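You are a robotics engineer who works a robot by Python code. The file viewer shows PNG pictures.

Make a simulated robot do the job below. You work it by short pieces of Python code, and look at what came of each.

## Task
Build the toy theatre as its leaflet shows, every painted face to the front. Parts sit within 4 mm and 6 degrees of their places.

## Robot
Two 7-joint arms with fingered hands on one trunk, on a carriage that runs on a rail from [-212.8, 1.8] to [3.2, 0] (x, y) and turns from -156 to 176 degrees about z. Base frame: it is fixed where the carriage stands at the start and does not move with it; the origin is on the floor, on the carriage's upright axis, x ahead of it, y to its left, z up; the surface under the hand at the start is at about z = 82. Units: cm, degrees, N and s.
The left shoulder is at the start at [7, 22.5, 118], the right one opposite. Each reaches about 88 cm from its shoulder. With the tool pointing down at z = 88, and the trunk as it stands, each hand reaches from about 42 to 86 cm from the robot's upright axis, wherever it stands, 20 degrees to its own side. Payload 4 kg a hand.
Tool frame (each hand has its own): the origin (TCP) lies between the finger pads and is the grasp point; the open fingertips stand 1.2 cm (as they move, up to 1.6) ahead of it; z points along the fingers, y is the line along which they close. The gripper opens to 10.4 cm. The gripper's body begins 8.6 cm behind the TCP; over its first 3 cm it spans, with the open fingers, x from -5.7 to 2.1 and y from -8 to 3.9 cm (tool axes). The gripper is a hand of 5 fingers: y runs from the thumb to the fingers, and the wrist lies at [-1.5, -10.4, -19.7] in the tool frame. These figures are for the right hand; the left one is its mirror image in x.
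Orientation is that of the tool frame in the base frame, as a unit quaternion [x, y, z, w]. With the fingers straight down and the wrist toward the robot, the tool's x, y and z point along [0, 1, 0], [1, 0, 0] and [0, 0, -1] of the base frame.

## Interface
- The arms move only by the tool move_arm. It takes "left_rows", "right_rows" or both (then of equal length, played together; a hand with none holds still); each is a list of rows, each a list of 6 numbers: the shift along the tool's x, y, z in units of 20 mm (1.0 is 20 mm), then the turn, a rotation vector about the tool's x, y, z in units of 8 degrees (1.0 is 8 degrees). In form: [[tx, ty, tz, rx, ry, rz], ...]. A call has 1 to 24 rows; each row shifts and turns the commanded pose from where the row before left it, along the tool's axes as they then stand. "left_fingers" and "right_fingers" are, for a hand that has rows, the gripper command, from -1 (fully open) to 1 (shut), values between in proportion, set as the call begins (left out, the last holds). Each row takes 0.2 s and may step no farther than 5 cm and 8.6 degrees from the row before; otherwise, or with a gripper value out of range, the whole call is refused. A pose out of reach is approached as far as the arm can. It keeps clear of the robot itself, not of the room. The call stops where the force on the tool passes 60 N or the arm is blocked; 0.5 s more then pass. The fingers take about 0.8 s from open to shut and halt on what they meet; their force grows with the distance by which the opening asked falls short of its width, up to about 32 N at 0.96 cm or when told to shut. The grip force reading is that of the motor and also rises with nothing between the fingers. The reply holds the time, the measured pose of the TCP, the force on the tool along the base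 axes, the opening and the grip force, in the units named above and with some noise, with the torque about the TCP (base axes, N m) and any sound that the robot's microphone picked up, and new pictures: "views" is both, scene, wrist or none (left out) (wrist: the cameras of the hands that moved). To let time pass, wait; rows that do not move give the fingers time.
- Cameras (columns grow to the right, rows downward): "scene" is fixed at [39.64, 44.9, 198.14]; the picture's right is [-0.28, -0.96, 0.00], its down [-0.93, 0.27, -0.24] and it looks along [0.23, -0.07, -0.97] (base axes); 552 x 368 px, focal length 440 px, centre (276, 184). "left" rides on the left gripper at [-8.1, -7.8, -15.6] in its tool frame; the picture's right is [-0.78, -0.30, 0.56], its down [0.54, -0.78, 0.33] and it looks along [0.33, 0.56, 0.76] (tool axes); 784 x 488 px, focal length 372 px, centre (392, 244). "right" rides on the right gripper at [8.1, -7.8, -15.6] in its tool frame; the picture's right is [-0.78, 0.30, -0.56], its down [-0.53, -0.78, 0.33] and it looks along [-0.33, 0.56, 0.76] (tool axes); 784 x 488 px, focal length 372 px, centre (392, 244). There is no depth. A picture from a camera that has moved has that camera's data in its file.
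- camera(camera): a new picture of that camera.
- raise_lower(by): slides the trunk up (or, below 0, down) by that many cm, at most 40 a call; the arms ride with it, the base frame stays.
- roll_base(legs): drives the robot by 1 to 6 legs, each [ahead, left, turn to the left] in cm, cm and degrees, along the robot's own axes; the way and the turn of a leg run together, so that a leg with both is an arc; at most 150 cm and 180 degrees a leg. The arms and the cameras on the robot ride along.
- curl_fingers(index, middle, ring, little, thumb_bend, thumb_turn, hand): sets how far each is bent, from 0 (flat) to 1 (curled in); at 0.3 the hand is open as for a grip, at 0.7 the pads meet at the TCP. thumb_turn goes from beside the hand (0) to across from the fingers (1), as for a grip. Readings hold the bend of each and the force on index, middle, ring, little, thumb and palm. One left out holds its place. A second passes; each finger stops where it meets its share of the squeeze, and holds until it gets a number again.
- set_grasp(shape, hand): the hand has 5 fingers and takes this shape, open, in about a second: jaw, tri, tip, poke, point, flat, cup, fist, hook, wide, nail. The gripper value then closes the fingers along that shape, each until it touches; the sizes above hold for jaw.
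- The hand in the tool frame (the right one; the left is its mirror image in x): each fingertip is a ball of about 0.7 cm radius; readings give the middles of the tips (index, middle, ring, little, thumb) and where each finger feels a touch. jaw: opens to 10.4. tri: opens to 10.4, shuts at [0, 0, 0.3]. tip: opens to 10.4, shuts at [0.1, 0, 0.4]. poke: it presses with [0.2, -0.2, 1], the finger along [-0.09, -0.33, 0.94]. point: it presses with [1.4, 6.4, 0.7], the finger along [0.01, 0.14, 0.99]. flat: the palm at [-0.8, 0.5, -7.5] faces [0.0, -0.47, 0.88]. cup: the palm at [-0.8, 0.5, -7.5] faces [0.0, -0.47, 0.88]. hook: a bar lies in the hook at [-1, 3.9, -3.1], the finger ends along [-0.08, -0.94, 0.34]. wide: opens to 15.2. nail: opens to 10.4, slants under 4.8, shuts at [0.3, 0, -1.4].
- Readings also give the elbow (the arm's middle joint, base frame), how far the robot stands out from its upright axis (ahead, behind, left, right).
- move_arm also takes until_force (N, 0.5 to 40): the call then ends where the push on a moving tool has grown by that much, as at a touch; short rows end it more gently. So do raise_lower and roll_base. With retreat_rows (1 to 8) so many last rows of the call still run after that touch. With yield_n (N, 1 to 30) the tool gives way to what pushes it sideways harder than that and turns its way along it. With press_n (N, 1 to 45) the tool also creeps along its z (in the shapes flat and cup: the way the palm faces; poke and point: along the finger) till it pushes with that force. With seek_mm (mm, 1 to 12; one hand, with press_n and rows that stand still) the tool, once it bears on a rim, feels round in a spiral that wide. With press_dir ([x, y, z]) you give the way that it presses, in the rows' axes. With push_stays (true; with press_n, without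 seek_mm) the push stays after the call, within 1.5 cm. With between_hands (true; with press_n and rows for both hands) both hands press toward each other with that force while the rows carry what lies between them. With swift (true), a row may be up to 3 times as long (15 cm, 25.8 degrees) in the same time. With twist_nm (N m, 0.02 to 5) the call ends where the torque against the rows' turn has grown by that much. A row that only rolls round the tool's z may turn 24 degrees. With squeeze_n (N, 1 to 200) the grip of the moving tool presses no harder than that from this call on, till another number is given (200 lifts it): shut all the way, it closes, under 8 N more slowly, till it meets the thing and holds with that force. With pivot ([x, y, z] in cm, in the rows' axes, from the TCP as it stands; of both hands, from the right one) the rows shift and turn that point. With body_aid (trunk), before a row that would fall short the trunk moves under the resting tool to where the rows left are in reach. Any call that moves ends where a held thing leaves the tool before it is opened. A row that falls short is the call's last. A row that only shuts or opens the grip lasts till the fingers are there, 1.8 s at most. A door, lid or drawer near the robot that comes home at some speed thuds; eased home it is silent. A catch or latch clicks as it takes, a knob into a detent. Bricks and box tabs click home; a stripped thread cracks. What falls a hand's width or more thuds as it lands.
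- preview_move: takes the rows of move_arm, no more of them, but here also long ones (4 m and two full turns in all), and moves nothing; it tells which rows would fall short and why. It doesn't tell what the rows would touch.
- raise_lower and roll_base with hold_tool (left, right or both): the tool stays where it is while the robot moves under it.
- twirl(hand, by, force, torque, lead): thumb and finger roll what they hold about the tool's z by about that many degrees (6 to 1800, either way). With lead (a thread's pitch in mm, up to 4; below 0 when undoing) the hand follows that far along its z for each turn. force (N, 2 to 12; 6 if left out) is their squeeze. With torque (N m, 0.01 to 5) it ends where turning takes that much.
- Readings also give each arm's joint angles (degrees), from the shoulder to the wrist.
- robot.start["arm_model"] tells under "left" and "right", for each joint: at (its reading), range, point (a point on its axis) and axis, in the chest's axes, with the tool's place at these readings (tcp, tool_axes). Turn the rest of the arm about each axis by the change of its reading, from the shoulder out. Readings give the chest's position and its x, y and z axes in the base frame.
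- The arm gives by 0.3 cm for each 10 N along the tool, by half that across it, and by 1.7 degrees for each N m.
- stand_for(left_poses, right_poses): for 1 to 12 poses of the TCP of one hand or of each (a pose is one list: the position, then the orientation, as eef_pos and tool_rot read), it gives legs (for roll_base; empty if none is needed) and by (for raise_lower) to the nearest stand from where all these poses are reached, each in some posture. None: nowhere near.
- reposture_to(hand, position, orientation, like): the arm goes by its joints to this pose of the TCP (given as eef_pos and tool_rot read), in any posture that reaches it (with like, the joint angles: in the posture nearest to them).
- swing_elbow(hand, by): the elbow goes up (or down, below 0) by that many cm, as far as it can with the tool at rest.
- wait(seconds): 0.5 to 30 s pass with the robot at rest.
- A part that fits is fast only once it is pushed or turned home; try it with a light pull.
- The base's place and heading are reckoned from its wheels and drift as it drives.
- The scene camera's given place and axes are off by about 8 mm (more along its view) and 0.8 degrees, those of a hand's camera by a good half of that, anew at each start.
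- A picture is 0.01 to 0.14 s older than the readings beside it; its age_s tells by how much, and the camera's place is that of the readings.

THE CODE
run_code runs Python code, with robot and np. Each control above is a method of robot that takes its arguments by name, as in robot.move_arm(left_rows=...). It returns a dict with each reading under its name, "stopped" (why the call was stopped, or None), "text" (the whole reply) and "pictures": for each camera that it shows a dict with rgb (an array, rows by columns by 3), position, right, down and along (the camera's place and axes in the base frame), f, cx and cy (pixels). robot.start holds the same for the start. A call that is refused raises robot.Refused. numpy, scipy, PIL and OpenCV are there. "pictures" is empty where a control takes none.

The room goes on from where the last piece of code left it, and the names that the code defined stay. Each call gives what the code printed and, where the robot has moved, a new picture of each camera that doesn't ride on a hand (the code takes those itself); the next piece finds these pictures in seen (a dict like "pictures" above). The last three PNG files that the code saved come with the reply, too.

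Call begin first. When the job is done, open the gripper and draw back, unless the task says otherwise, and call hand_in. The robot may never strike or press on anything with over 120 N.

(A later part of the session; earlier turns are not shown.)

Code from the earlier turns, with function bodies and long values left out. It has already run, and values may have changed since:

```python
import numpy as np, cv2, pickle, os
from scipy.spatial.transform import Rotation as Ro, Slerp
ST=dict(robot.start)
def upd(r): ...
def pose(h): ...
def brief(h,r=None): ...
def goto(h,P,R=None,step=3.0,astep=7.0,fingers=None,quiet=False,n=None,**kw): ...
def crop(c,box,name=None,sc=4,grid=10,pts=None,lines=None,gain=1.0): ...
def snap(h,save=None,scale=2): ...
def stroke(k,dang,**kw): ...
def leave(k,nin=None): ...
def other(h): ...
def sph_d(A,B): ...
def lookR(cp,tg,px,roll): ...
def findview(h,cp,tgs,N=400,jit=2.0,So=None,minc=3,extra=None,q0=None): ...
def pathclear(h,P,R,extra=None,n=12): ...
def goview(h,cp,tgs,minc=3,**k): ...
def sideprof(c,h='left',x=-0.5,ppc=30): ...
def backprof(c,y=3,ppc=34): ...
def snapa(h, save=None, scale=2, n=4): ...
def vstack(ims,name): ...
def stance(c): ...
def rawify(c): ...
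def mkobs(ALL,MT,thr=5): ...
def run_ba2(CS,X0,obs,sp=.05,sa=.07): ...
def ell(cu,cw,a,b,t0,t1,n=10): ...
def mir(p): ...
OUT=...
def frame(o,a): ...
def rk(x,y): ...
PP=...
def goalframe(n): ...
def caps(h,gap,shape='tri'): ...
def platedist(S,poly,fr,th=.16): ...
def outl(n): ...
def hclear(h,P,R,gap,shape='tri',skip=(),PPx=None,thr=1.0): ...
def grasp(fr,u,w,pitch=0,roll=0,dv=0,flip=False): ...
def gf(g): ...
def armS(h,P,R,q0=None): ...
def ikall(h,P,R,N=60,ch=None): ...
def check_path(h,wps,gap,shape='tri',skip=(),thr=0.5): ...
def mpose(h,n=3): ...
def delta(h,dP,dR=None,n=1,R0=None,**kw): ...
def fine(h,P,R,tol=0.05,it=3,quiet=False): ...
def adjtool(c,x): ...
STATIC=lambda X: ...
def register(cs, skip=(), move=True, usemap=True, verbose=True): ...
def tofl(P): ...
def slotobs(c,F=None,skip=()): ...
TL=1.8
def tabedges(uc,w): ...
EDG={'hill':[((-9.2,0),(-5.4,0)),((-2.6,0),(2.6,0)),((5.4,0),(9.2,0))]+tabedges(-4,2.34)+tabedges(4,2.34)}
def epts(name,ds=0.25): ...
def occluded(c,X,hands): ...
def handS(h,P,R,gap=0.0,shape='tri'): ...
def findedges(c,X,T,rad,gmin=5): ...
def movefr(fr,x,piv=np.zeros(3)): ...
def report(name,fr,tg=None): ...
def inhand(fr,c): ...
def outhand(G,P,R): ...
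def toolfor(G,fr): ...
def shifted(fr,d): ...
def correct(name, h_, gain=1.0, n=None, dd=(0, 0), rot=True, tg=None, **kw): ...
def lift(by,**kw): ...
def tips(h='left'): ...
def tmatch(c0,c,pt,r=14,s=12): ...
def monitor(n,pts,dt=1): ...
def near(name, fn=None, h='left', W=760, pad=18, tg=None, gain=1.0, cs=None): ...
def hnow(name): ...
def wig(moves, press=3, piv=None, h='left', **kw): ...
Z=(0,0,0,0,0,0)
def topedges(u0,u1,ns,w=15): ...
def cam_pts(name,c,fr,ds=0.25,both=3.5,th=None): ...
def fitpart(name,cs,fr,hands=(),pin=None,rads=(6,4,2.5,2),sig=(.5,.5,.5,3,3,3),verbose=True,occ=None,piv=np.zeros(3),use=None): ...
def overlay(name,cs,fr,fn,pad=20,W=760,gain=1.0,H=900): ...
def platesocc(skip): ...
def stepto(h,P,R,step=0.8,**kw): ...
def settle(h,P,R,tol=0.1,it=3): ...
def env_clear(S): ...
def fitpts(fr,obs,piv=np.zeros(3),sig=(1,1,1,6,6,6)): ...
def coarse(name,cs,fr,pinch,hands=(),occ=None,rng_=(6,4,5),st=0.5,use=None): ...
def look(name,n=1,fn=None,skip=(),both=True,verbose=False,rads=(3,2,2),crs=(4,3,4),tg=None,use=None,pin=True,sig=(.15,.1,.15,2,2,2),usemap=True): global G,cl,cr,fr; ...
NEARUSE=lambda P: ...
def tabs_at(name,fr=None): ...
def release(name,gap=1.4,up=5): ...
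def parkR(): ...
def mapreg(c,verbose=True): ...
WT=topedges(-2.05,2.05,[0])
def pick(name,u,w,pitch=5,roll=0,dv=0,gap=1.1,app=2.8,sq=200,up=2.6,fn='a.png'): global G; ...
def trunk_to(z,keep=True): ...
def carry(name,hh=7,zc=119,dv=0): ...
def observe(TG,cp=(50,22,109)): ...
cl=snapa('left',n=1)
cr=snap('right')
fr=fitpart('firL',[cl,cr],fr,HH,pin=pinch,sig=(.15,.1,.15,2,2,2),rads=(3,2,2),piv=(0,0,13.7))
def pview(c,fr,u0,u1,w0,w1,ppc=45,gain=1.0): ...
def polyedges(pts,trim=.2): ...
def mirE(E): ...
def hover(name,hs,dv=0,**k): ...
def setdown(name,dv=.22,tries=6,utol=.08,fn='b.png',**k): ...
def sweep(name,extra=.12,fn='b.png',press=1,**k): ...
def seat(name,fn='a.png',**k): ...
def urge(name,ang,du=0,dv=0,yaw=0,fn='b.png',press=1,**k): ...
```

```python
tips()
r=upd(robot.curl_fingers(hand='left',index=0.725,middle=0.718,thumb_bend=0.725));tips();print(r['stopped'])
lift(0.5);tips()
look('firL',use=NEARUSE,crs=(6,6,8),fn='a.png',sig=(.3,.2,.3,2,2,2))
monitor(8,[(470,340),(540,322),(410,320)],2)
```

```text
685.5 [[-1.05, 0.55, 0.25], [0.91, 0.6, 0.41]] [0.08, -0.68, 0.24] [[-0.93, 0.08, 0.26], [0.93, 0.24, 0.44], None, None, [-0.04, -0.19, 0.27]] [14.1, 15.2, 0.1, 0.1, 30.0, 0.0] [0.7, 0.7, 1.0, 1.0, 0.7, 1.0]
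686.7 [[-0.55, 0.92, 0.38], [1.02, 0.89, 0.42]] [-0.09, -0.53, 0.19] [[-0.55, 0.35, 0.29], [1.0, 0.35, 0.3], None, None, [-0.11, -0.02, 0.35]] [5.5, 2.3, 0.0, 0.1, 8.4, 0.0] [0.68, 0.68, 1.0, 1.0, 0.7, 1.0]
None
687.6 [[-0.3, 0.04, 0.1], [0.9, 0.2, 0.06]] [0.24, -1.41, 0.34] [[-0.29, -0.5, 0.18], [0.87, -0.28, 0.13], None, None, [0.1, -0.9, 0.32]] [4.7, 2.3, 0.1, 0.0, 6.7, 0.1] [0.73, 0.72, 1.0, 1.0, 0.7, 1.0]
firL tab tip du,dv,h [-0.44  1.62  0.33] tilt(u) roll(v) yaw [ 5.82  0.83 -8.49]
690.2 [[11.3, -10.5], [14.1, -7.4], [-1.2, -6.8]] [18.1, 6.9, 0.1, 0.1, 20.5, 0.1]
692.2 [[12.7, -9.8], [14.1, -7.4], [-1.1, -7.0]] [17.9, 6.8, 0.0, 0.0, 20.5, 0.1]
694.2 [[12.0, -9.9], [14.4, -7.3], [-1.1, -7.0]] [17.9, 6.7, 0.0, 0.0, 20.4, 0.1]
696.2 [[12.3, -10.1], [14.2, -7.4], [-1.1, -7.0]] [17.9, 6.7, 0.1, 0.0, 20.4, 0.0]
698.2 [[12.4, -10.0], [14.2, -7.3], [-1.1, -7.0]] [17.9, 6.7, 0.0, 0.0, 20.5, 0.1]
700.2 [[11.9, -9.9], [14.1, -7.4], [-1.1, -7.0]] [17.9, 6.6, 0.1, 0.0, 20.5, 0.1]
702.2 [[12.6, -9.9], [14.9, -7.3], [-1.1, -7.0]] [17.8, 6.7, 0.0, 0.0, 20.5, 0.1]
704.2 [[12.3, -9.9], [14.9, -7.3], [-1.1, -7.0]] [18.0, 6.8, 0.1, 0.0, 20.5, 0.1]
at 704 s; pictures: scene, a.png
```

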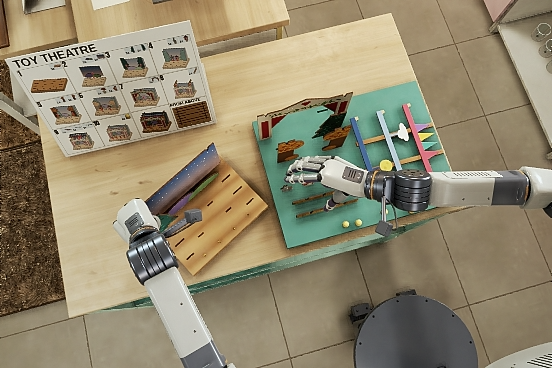

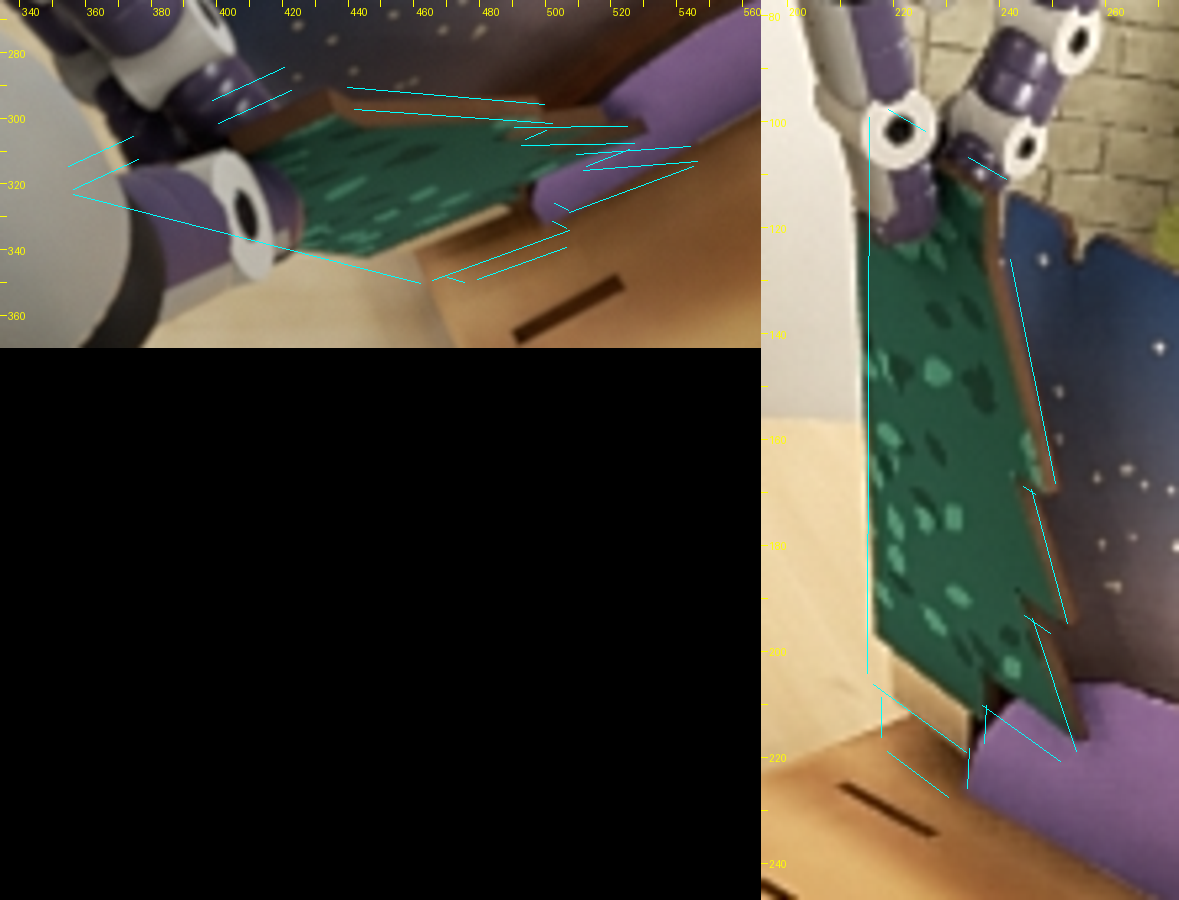

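```python
tips();brief('left')
cl=snap('left');cr=snap('right');register([cl,cr])
crop(cl,(330,220,620,420),'a.png',4.5);crop(cr,(170,70,330,280),'b.png',5);
```

```text
704.2 [[-0.24, 0.45, 0.27], [0.95, 0.53, 0.15]] [0.02, -0.73, 0.28] [[-0.28, 0.09, 0.29], [0.78, 0.19, 0.22], None, None, [0.01, -0.42, 0.3]] [18.0, 6.8, 0.1, 0.0, 20.5, 0.1] [0.71, 0.71, 1.0, 1.0, 0.7, 1.0]
left pos [ 62.41  66.34 100.63] F [-0.5, 0.1, -0.1] M [0.02, 0.01, 0.03] gap 0.01 ff [18.0, 6.8, 0.1, 0.0, 20.5, 0.1] stop None
reg: slots [4, 9] map [225, 87] rms [0.07, 0.12] floor d [0.   0.02 0.   0.06] views [[0.04, 0.05, -0.02, 0.01, -0.01, -0.01], [0.03, 0.01, 0.03, 0.05, -0.0, -0.08]]
at 704 s; pictures: a.png, b.png
```

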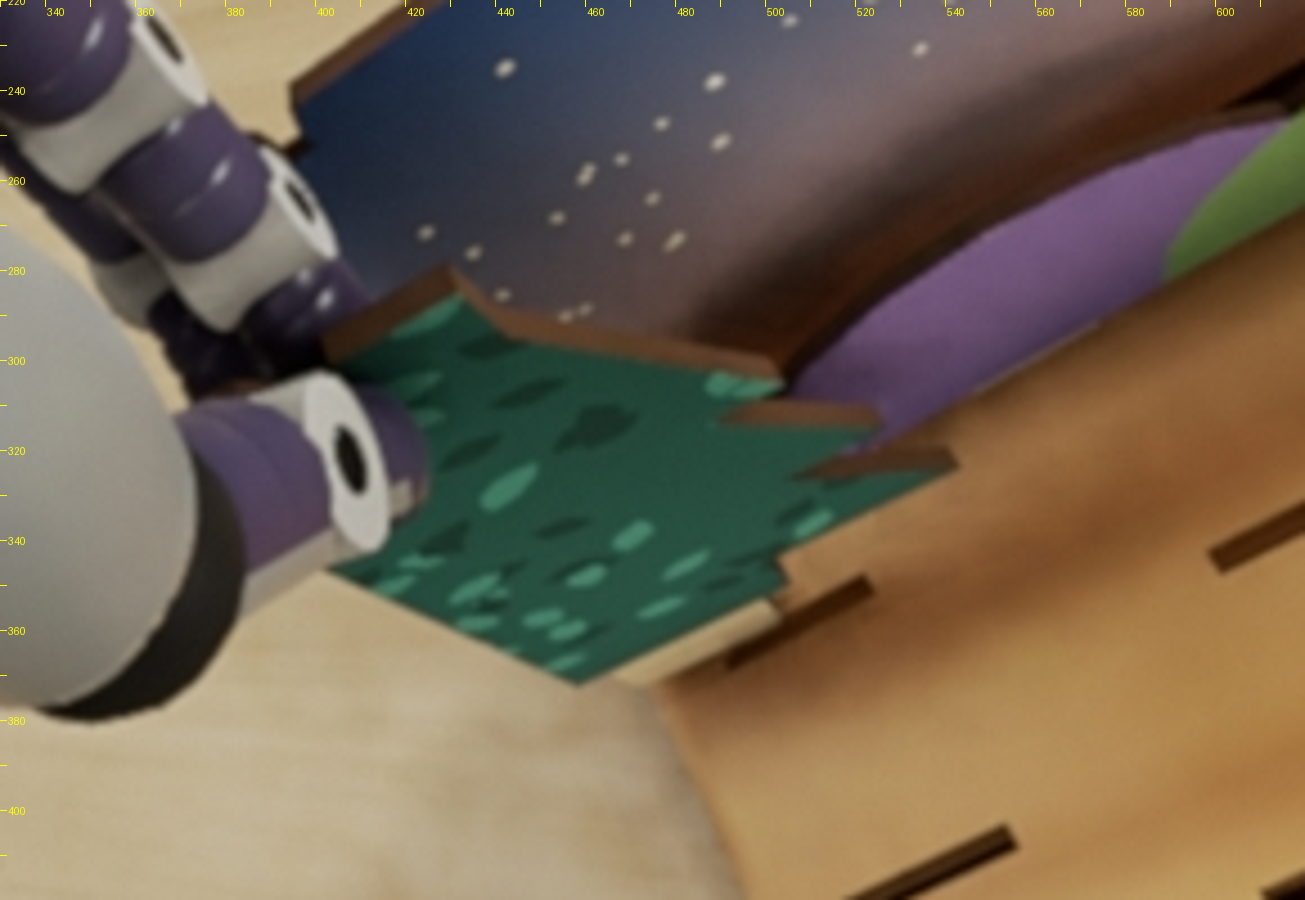

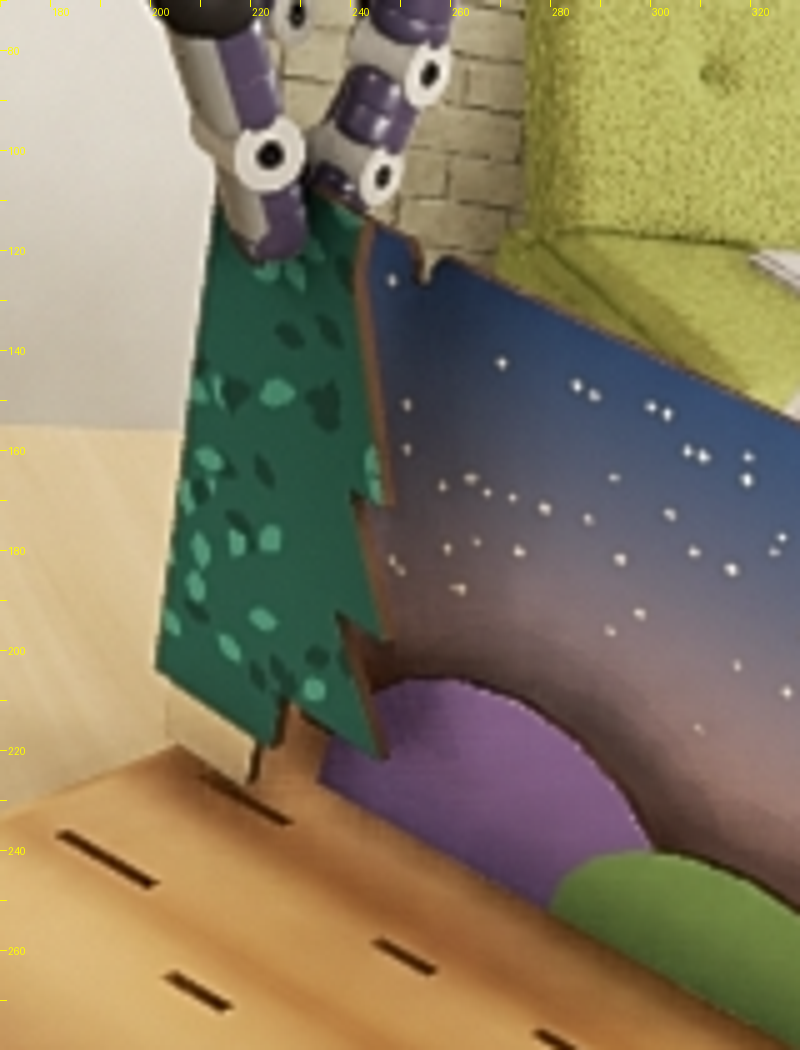

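```python
f=fitpts(goalframe('firL'),[(cl,(-2.05,0),(457.5,372)),(cl,(5.45,1.78),(543,323.5)),(cl,(2.05,15),(431.5,285.5)),(cr,(-2.05,0),(201,203.5)),(cr,(5.45,1.78),(245,221.5)),(cr,(2.05,15),(242.5,115))],sig=(3,3,3,10,10,10))
G=inhand(f,cl);report('firL',f);print('pinch in part',f[1].T@(cl['TP']+cl['TR']@[0,0,.3]-f[0]))
look('firL',n=0,use=NEARUSE,crs=None,fn='a.png',pin=False,sig=(.3,.2,.3,2,2,2));print('pinch in part',fr[1].T@(cl['TP']+cl['TR']@[0,0,.3]-fr[0]))
```

```text
pt res [ 0.3 -0.  -0.8  0.7  0.2 -0.   0.2  0.2  0.8  0.9  0.  -1. ]
firL tab tip du,dv,h [-1.65  0.39  0.36] tilt(u) roll(v) yaw [ 2.11  5.63 -1.47]
pinch in part [ 0.09  0.15 13.86]
firL tab tip du,dv,h [-1.57  0.27  0.42] tilt(u) roll(v) yaw [ 1.89  5.63 -0.69]
pinch in part [ 0.02  0.2  13.79]
at 704 s; pictures: a.png
```

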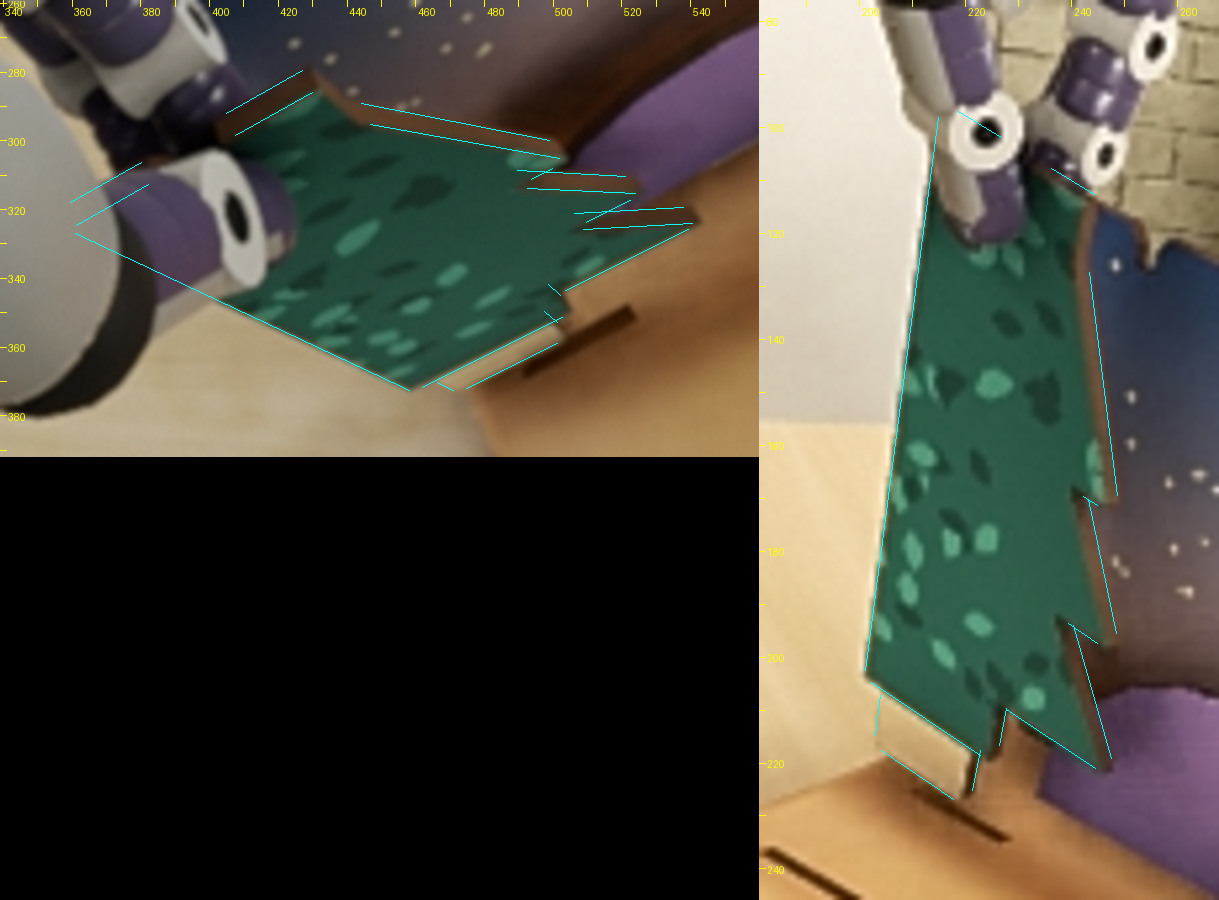

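```python
lift(0.8);look('firL',use=NEARUSE,crs=(2,2,3),pin=False)
correct('firL',1.2,n=6,dd=(0,.15));look('firL',use=NEARUSE,crs=(3,3,3),pin=False)
setdown('firL',dv=.15,pin=False);print(hclear('left',*pose('left'),0))
```

```text
firL tab tip du,dv,h [-1.57  0.26  1.18] tilt(u) roll(v) yaw [ 1.85  5.62 -0.74]
firL tab tip du,dv,h [-0.05  0.08  1.27] tilt(u) roll(v) yaw [-0.29  0.34 -0.  ]
firL tab tip du,dv,h [-0.03  0.14  0.58] tilt(u) roll(v) yaw [ 0.03 -0.06  0.01]
left pos [ 62.79  66.5  100.36] F [-0.1, -0.3, 1.3] M [0.0, 0.0, -0.01] gap 0.01 ff [18.1, 6.8, 0.1, 0.1, 20.6, 0.1] stop the force on the tool changed by as much as was asked; the commanded pose is now the measured one
firL tab tip du,dv,h [-0.01  0.12  0.06] tilt(u) roll(v) yaw [-0.09 -0.12  0.16]
[[-0.01  0.12  0.06]]
{}
at 711 s; pictures: scene, b.png
```

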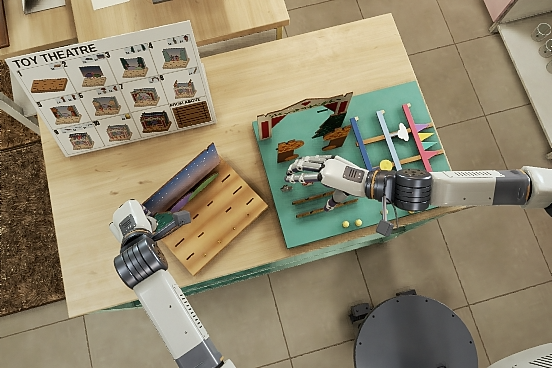

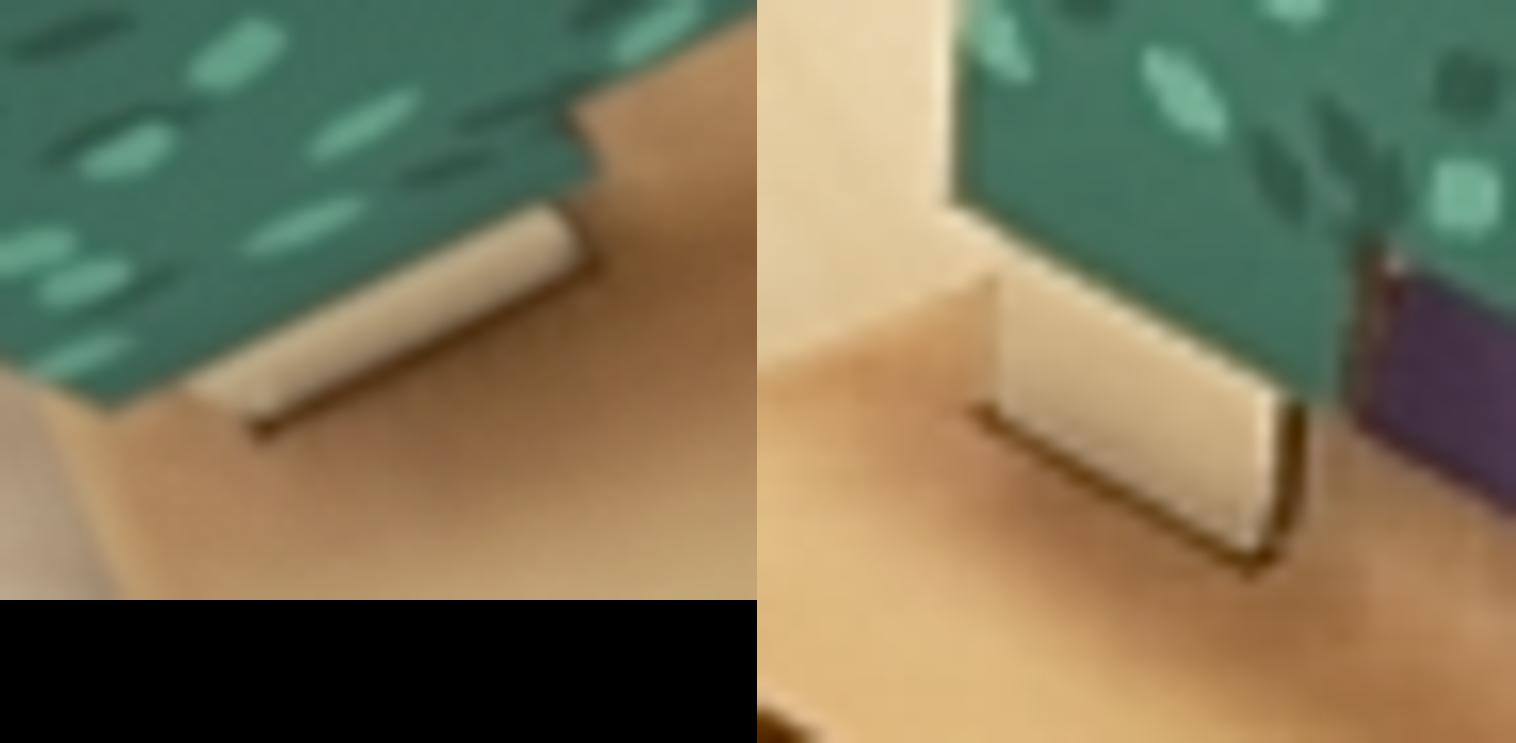

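```python
for k in range(4):
    okk=urge('firL',-0.7*np.sign(tabs_at('firL')[:,1].mean()),pin=False)
    if okk:break
if okk: print('seated',seat('firL',pin=False))
tips()
```

```text
moved [-0.01  0.03  0.  ] F [-0.07  0.1   0.99] M [ 0.04  0.   -0.01] None
firL tab tip du,dv,h [-0.03  0.11  0.07] tilt(u) roll(v) yaw [-0.19 -0.03  0.18]
moved [-0.01 -0.    0.  ] F [ 0.31 -0.32  0.6 ] M [ 0.   -0.01 -0.02] None
firL tab tip du,dv,h [-0.05  0.11  0.06] tilt(u) roll(v) yaw [-0.22  0.07  0.17]
moved [ 0.03 -0.04 -0.01] F [0.01 0.11 1.01] M [ 0.01 -0.   -0.01] None
firL tab tip du,dv,h [-0.04  0.08  0.07] tilt(u) roll(v) yaw [-0.17  0.09  0.15]
moved [ 0.   -0.01 -0.04] F [-0.05 -0.25  1.41] M [-0.   -0.02 -0.01] None
firL tab tip du,dv,h [-0.   -0.89  0.06] tilt(u) roll(v) yaw [-3.76 -0.07  0.82]
719.3 [[-0.17, 0.49, 0.32], [0.95, 0.53, 0.15]] [0.02, -0.73, 0.28] [[-0.23, 0.12, 0.23], [0.71, 0.23, 0.15], None, None, [0.01, -0.31, 0.22]] [18.1, 6.8, 0.0, 0.1, 20.6, 0.1] [0.71, 0.71, 1.0, 1.0, 0.7, 1.0]
at 719 s; pictures: scene, b.png
```

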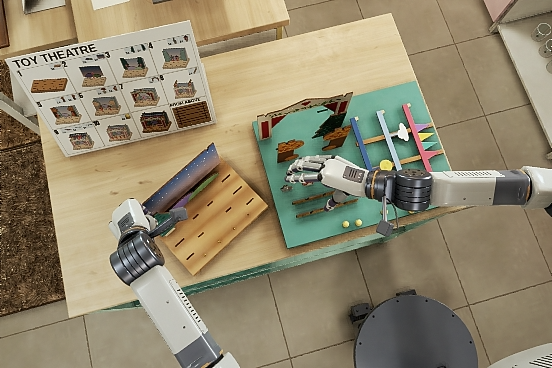

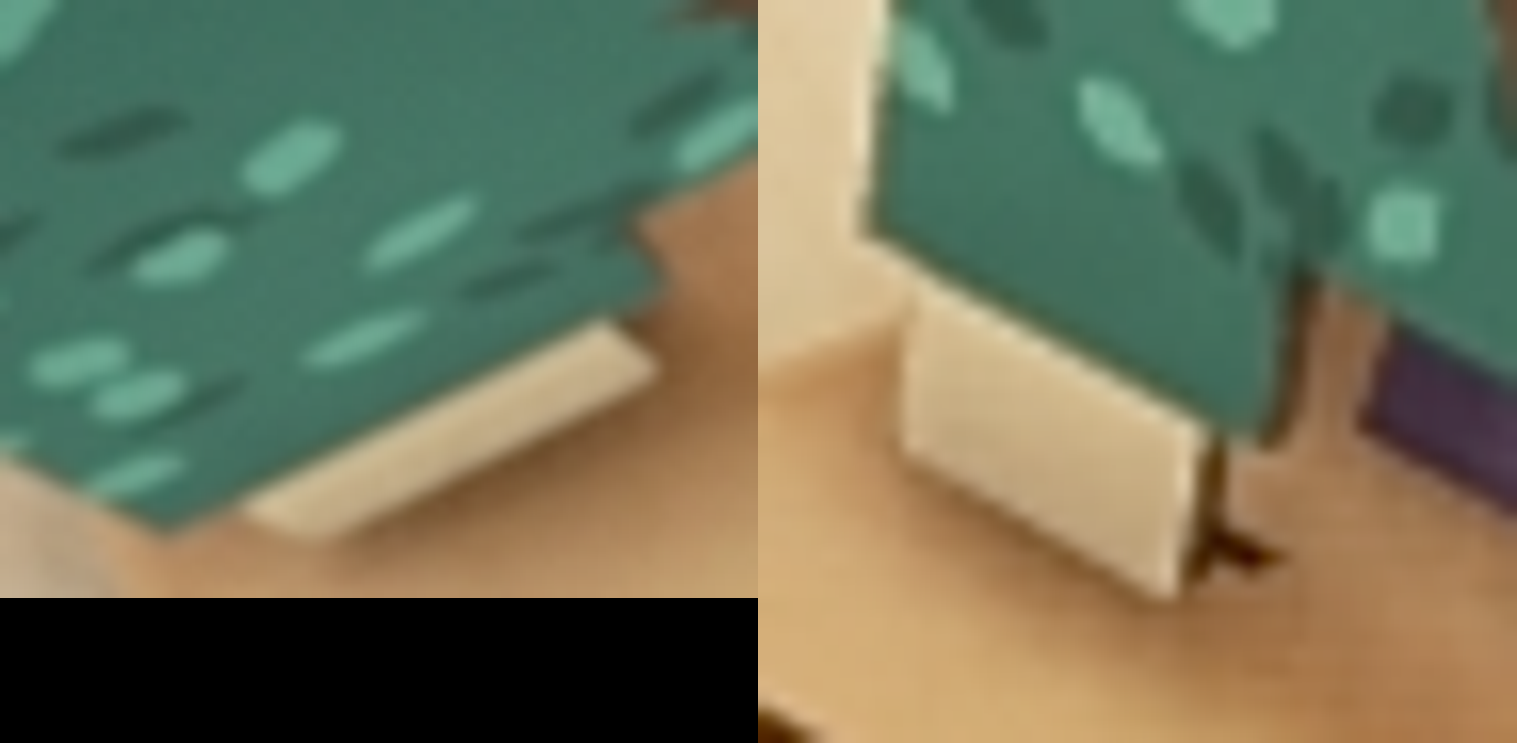

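```python
def align(name,h_=.3,bias=0.0,vt=.03,ut=.1,tries=10,**k):
    for i in range(tries):
        T=tabs_at(name);b,a=report(name,fr) if False else (T.mean(0),np.degrees(Ro.from_matrix(goalframe(name)[1].T@fr[1]).as_rotvec()))
        if np.abs(T[:,1]-bias).max()<vt and abs(b[0])<ut and abs(b[2]-h_)<.2 and np.abs(a[:2]).max()<1.0 and abs(a[2])<.7:return True
        big=np.abs(a[:2]).max()>.6 or abs(a[2])>(.4 if len(T)==1 else .12)
        correct(name,h_ if abs(b[2]-h_)>.12 else b[2],gain=0.8,dd=(0,bias),rot=big);look(name,use=NEARUSE,crs=None,**k)
    return False
def tap(name,fn='b.png',**k):
    b=tabs_at(name).mean(0);r=lift(-b[2]-.5,until_force=1.8);print('tap',r['stopped'] is not None,r['left_contact_force'])
    b,a=look(name,n=0,use=lambda P:P[:,2]>-.5,crs=None,**k);near(name,fn,cs=[cl,cr],gain=1.3)
    return b[2]<-.2
lift(.5);look('firL',use=NEARUSE,crs=(3,2,3),pin=False)
if align('firL',pin=False):
    okk=tap('firL',pin=False)
    if okk: print('seated',seat('firL',pin=False))
```

```text
firL tab tip du,dv,h [-0.02 -0.83  0.47] tilt(u) roll(v) yaw [-3.77 -0.2   0.75]
firL tab tip du,dv,h [ 0.12 -0.3   0.4 ] tilt(u) roll(v) yaw [-0.94 -0.06  0.2 ]
firL tab tip du,dv,h [-0.03 -0.07  0.37] tilt(u) roll(v) yaw [-0.27  0.02 -0.28]
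firL tab tip du,dv,h [0.03 0.01 0.34] tilt(u) roll(v) yaw [-0.24  0.01 -0.3 ]
tap False [-0.1, 0.3, -0.3]
firL tab tip du,dv,h [ 0.01 -0.06 -0.52] tilt(u) roll(v) yaw [-0.46  0.02 -0.15]
firL tab tip du,dv,h [ 0.01 -0.06 -0.52] tilt(u) roll(v) yaw [-0.46  0.02 -0.15]
moved [ 0.    0.   -1.11] F [-0.01  0.18  0.76] M [-0.01 -0.   -0.01] None
moved [ 0.05  0.01 -0.01] F [ 0.32 -0.09  3.53] M [-0.04  0.    0.01] None
firL tab tip du,dv,h [ 0.03 -0.1  -1.64] tilt(u) roll(v) yaw [-0.19  0.22  0.65]
seated False
at 731 s; pictures: scene, b.png, a.png
```

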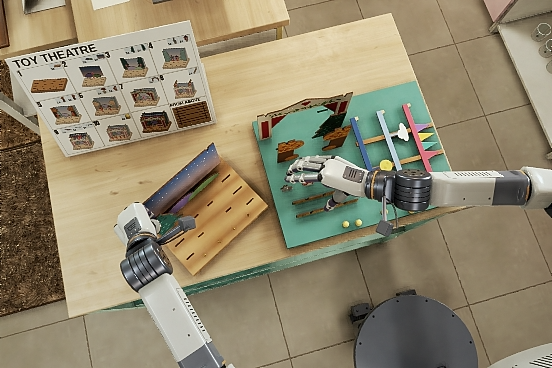

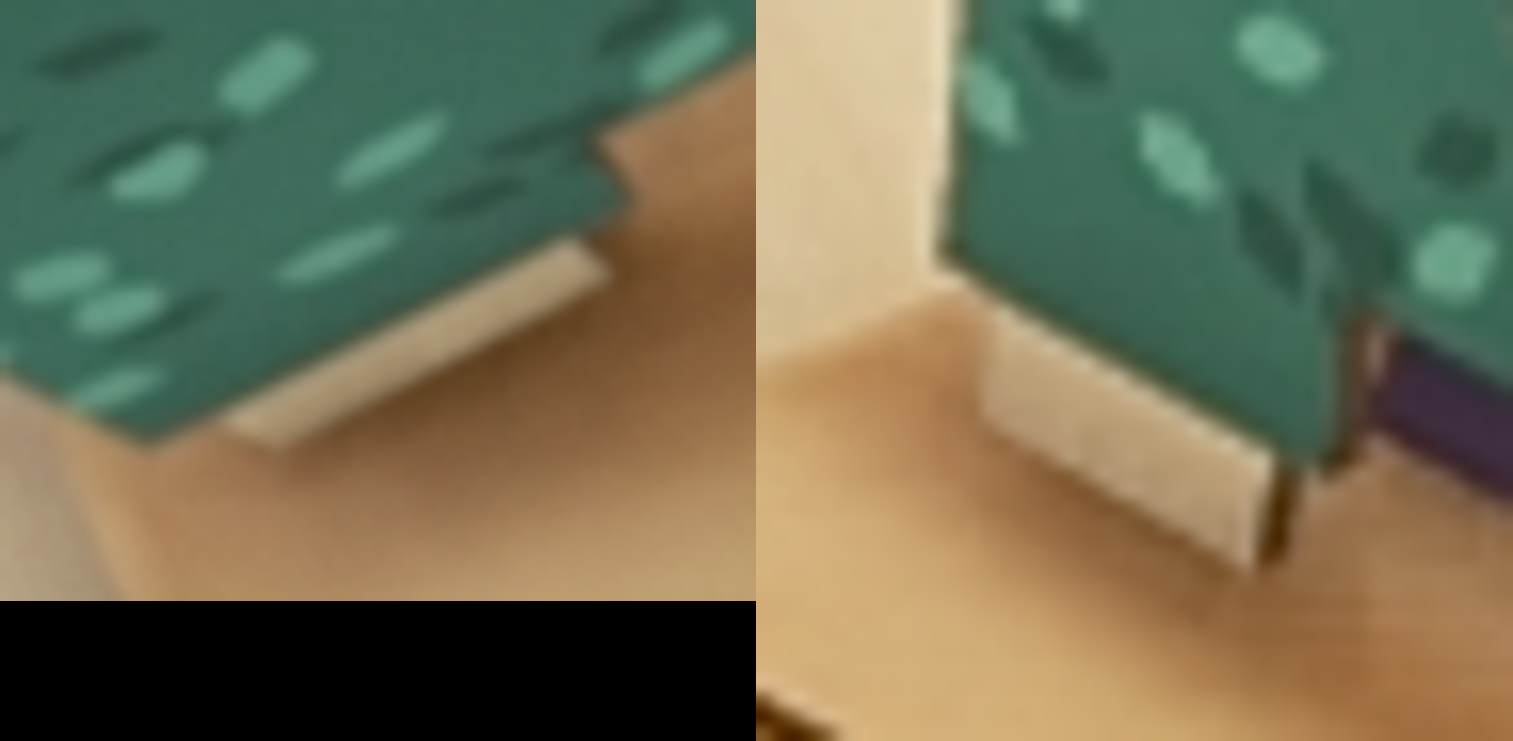

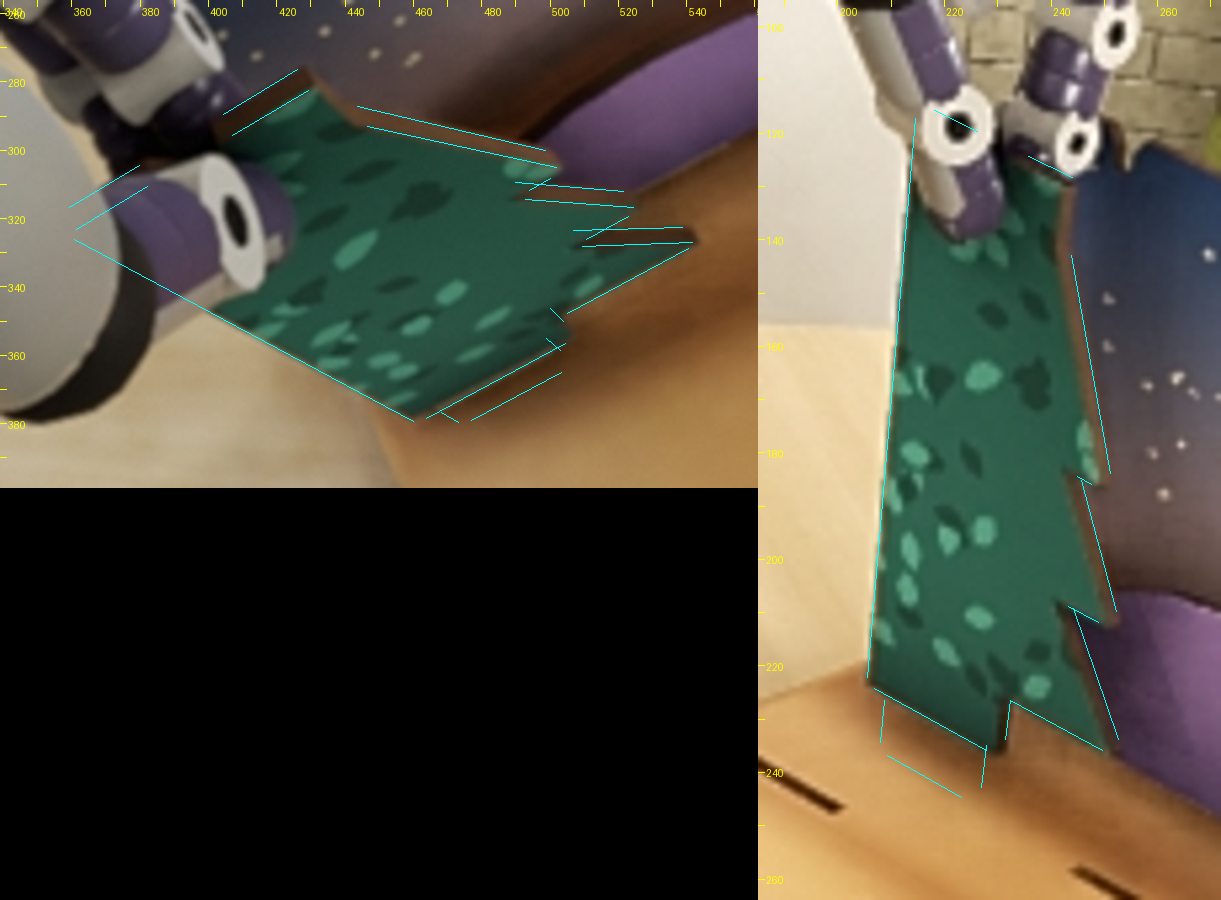

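```python
def curl(i,m,t,h='left',**k):
    return upd(robot.curl_fingers(hand=h,index=i,middle=m,thumb_bend=t,**k))
def copen(gap=1.2,h='left',two=False):
    b=0.70-gap/26.
    return curl(b-.003,1.0 if two else b,b,h)
def release(name,gap=1.3,up=5):
    curl(.69,.69,.69);copen(gap);brief('left');PP[name]=goalframe(name)
    r=lift(up,until_force=3);brief('left')
def verify(name,fn='r.png'):
    global cl,cr
    cl=snap('left');cr=snap('right',fn,1.5);register([cl,cr],verbose=False)
    f=fitpart(name,[cl,cr],goalframe(name),[handS('left',cl['TP'],cl['TR'],1.4)],sig=(.1,.05,.15,2,.5,.5),rads=(4,2,2),occ=platesocc([name]),use=lambda P:P[:,2]>-.01,verbose=False);report(name,f)
release('firL');tips();verify('firL');verify('hill')
OBS3=pose('right')
parkR()
Pg,Rg=grasp(PP['firR'],0,13.7,5,dv=-.15)
goto('left',pose('left')[0]+[0,0,5],quiet=True);goto('left',Pg+[0,0,9],Rg);goto('left',Pg+[0,0,4],Rg)
copen(1.1);tips();snap('left','l.png',1.5);
```

```text
left pos [62.58 66.29 98.39] F [-0.9, -0.3, 0.2] M [0.03, -0.02, 0.02] gap 1.52 ff [0.0, 0.1, 0.1, 0.0, 0.1, 0.0] stop None
left pos [ 62.68  66.54 103.25] F [-0.2, -0.5, 0.2] M [0.02, 0.01, 0.0] gap 1.47 ff [0.0, 0.0, 0.1, 0.0, 0.1, 0.0] stop None
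736.7 [[-0.69, 1.53, 0.43], [1.08, 1.39, 0.42]] [0.16, -1.35, 0.27] [[0.11, 0.49, 0.27], None, None, None, [0.09, -0.08, 0.36]] [0.0, 0.0, 0.1, 0.0, 0.1, 0.0] [0.64, 0.65, 1.0, 1.0, 0.65, 1.0]
firL tab tip du,dv,h [-0.06 -0.02 -1.72] tilt(u) roll(v) yaw [-0.03  0.36  0.63]
hill tab tip du,dv,h [-0.   -0.02 -1.75] tilt(u) roll(v) yaw [-0.03  0.08  0.02]
left at [ 75.74  18.32 107.08] err [-0.01  0.16 -0.17] aerr 0.1 F [0.4, 0.0, -0.2] gap 1.47 stop None
left at [ 75.71  18.2  102.51] err [-0.04  0.04  0.26] aerr 0.1 F [-0.3, -0.2, -0.2] gap 1.47 stop None
747.8 [[-0.6, 1.37, 0.35], [1.08, 1.39, 0.42]] [0.16, -1.35, 0.27] [[0.11, 0.49, 0.27], None, None, None, [0.09, -0.08, 0.36]] [0.1, 0.1, 0.0, 0.0, 0.1, 0.0] [0.65, 0.65, 1.0, 1.0, 0.66, 1.0]
at 748 s; pictures: scene, r.png, l.png
```

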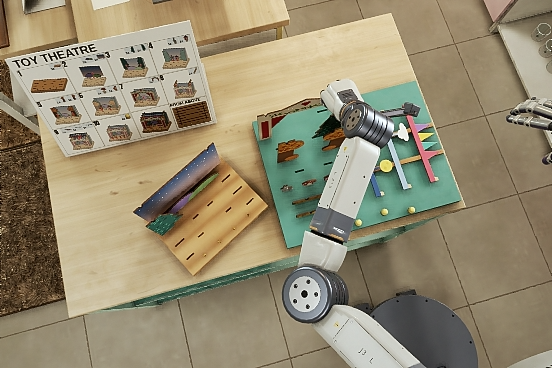

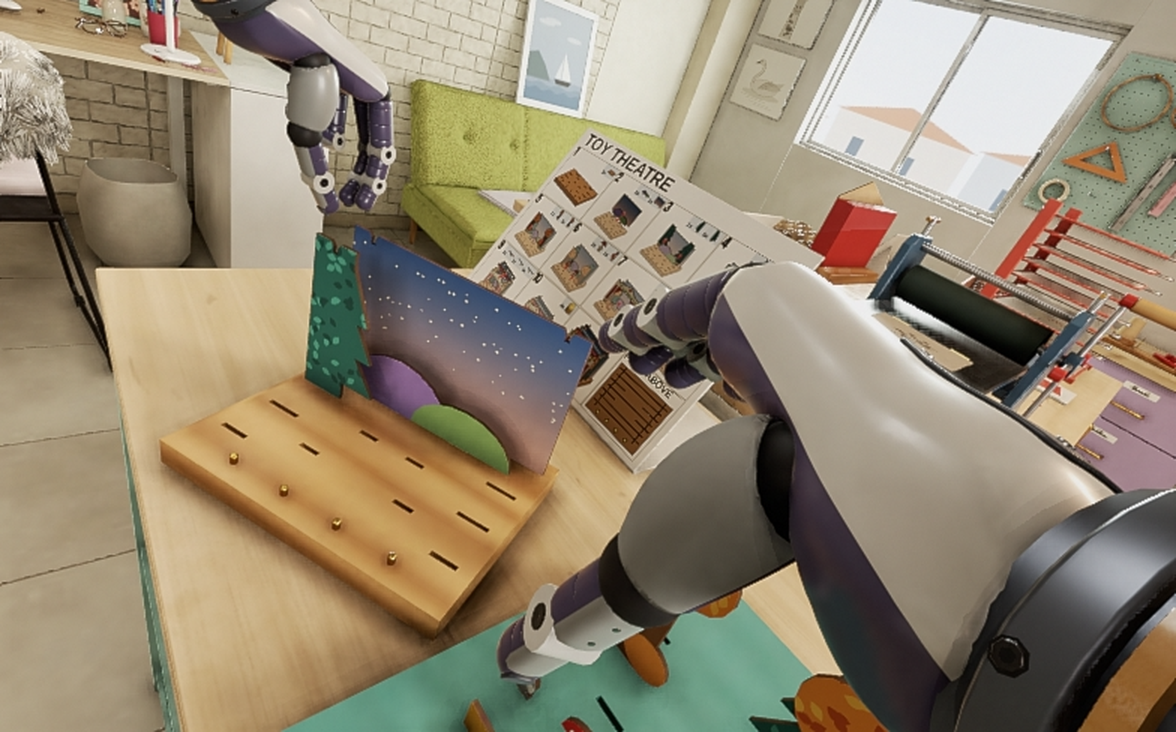

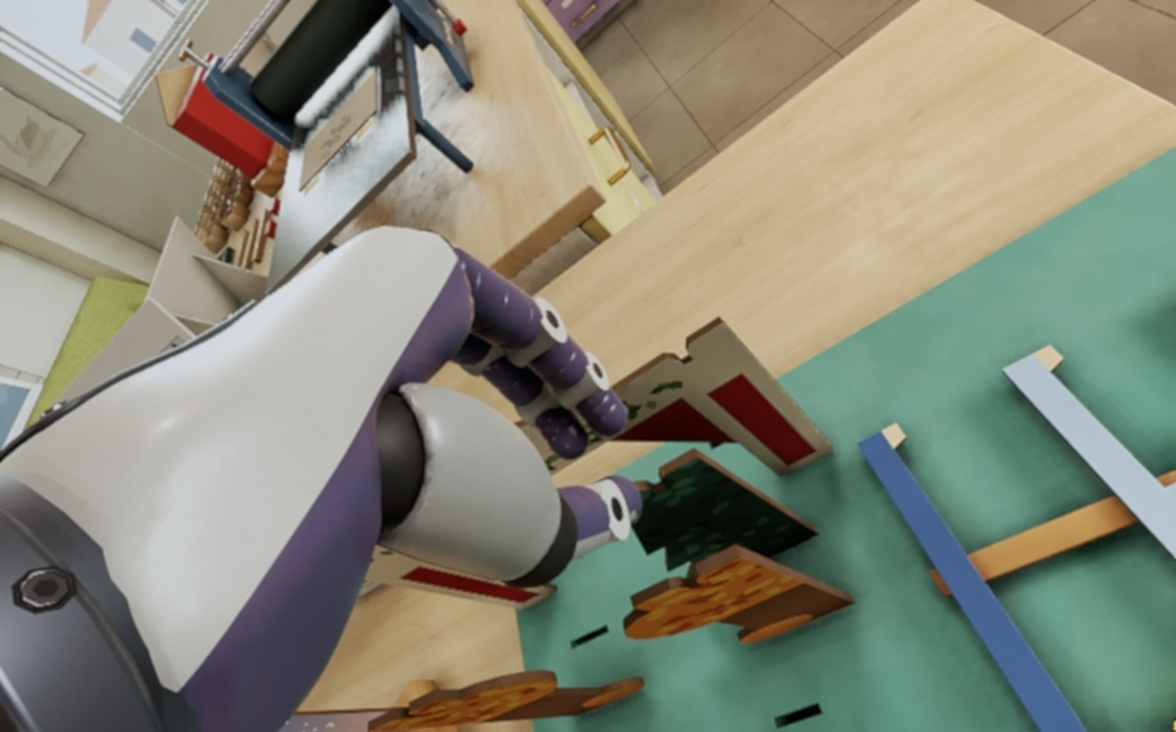

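```python
def cclose(h='left',two=False,top=.028):
    for d in(-.008,.008,top):
        curl(.693+d,1.0 if two else .695+d*.85,.697+d,h)
    upd(robot.wait(seconds=1.5));tips(h)
def pick(name,u,w,pitch=5,roll=0,dv=0,gap=1.1,app=2.8,up=2.6,fn='a.png',two=False,fr_=None):
    global G
    Pg,Rg=grasp(fr_ or PP[name],u,w,pitch,roll,dv)
    print('clearance',check_path('left',[(Pg+[0,0,app],Rg),(Pg,Rg)],gap,'tip' if two else 'tri'))
    stepto('left',Pg+[0,0,app],Rg);settle('left',Pg+[0,0,app],Rg,tol=.09,it=4)
    r=lift(Pg[2]-pose('left')[0][2],until_force=3);brief('left');print(pose('left')[0]-Pg)
    if r['stopped'] or max(r['left_finger forces'])>1: print('TOUCH');snap('left',fn);return False
    cclose(two=two);brief('left')
    P,R=pose('left');o,M=fr_ or PP[name];pin=P+R@[0,0,.35];G=(R.T@(o+M[:,1]*((pin-o)@M[:,1])-P),R.T@M)
    if ST['left_finger forces'][4]<5: print('NO GRIP');snap('left',fn);return False
    r=lift(up,until_force=6);brief('left');upd(robot.wait(seconds=1));tips();snap('left',fn,1.5)
    return not r['stopped']
pick('firR',0,13.65,5,dv=-.15)
```

```text
clearance {'firR': (0.29, [0.9, 1.3, 0.4], [75.7, 18.2, 99.4]), 'arch': (0.24, [1.0, 2.9, -1.4], [75.7, 18.2, 98.2]), 'treeR': (0.29, [-0.2, -2.2, -1.6], [75.7, 18.2, 98.2])}
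settled err [ 0.05 -0.   -0.08]
left pos [75.84 18.19 98.28] F [0.0, -0.4, 0.4] M [-0.02, 0.01, 0.02] gap 1.39 ff [0.1, 0.0, 0.0, 0.0, 0.1, 0.0] stop None
[0.09 0.03 0.08]
758.7 [[-1.29, 0.46, 0.17], [0.95, 0.57, 0.17]] [-0.2, -0.87, 0.38] [[-1.3, 0.01, 0.18], [1.01, 0.0, 0.14], None, None, [-0.16, -0.41, 0.42]] [13.6, 6.2, 0.1, 0.1, 20.0, 0.1] [0.71, 0.71, 1.0, 1.0, 0.7, 1.0]
left pos [75.8  18.21 98.29] F [-0.5, 0.3, 0.8] M [0.07, 0.1, 0.05] gap 0.16 ff [13.6, 6.2, 0.1, 0.1, 20.0, 0.1] stop None
left pos [ 75.78  18.11 100.77] F [0.2, -0.3, -1.0] M [0.0, -0.01, 0.03] gap 0.01 ff [8.7, 5.4, 0.0, 0.0, 14.1, 0.1] stop None
761.8 [[-0.86, 0.4, 0.19], [1.21, 0.7, 0.22]] [0.09, -0.86, 0.12] [[-0.77, 0.02, 0.23], [1.21, 0.28, 0.17], None, None, [0.0, -0.28, 0.19]] [8.8, 5.3, 0.0, 0.1, 14.2, 0.0] [0.71, 0.7, 1.0, 1.0, 0.67, 1.0]
at 762 s; pictures: scene, a.png
```

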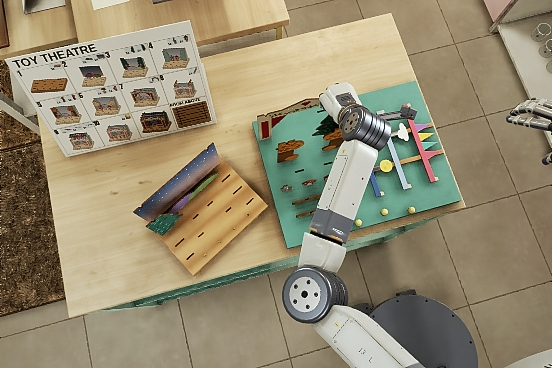

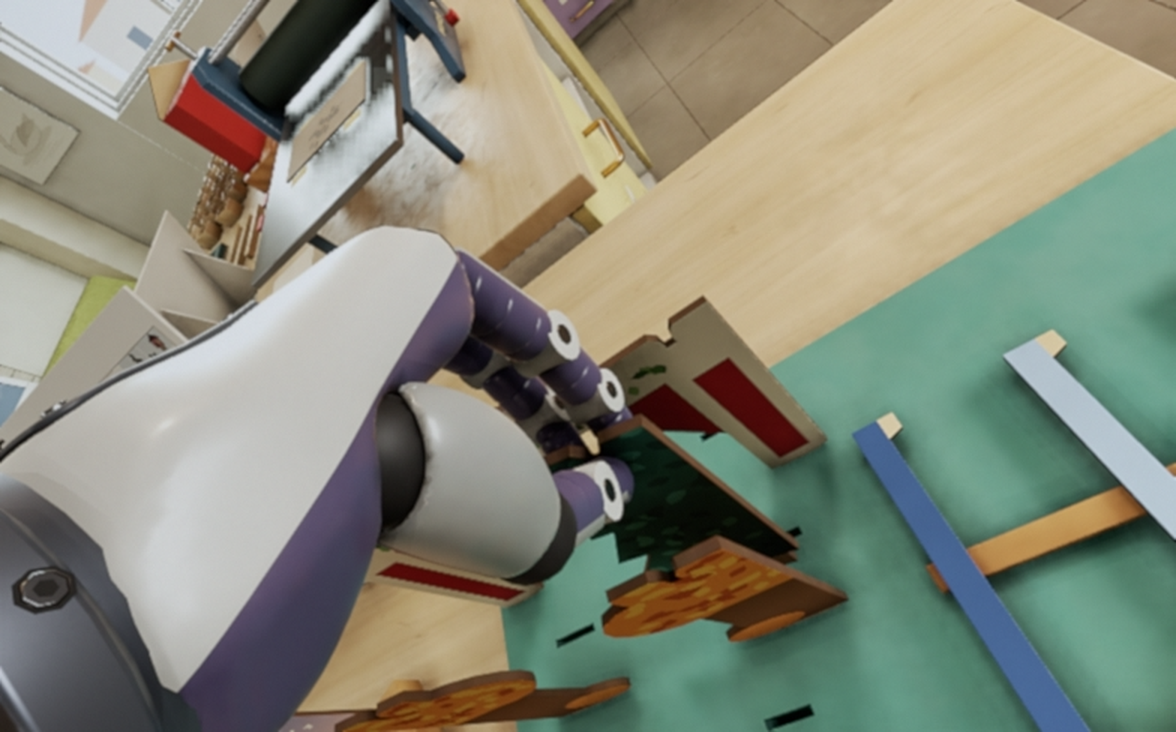

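```python
def quick(name,crs=(10,8,10),fn='a.png',use=None):
    global G,fr,cl
    cl=snap('left');HH=[handS('left',cl['TP'],cl['TR'])];pinch=cl['TP']+cl['TR']@[0,0,.3];occ=platesocc([name]);f0=outhand(G,cl['TP'],cl['TR'])
    fr=coarse(name,[cl],f0,pinch,HH,occ,crs,st=1,use=use);fr=fitpart(name,[cl],fr,HH,sig=(.1,.1,.1,2,2,2),rads=(4,2,2),occ=occ,piv=fr[1].T@(pinch-fr[0]),verbose=False,use=use)
    G=inhand(fr,cl);print('change',Ro.from_matrix(f0[1].T@fr[1]).as_rotvec(degrees=True),'foot',fr[0]+fr[1]@[0,0,-TL]);overlay(name,[cl],fr,fn,pad=40)
G0=G;quick('firR')
```

```text
change [-4.35  3.18 -8.05] foot [74.77 19.09 84.88]
at 762 s; pictures: a.png
```

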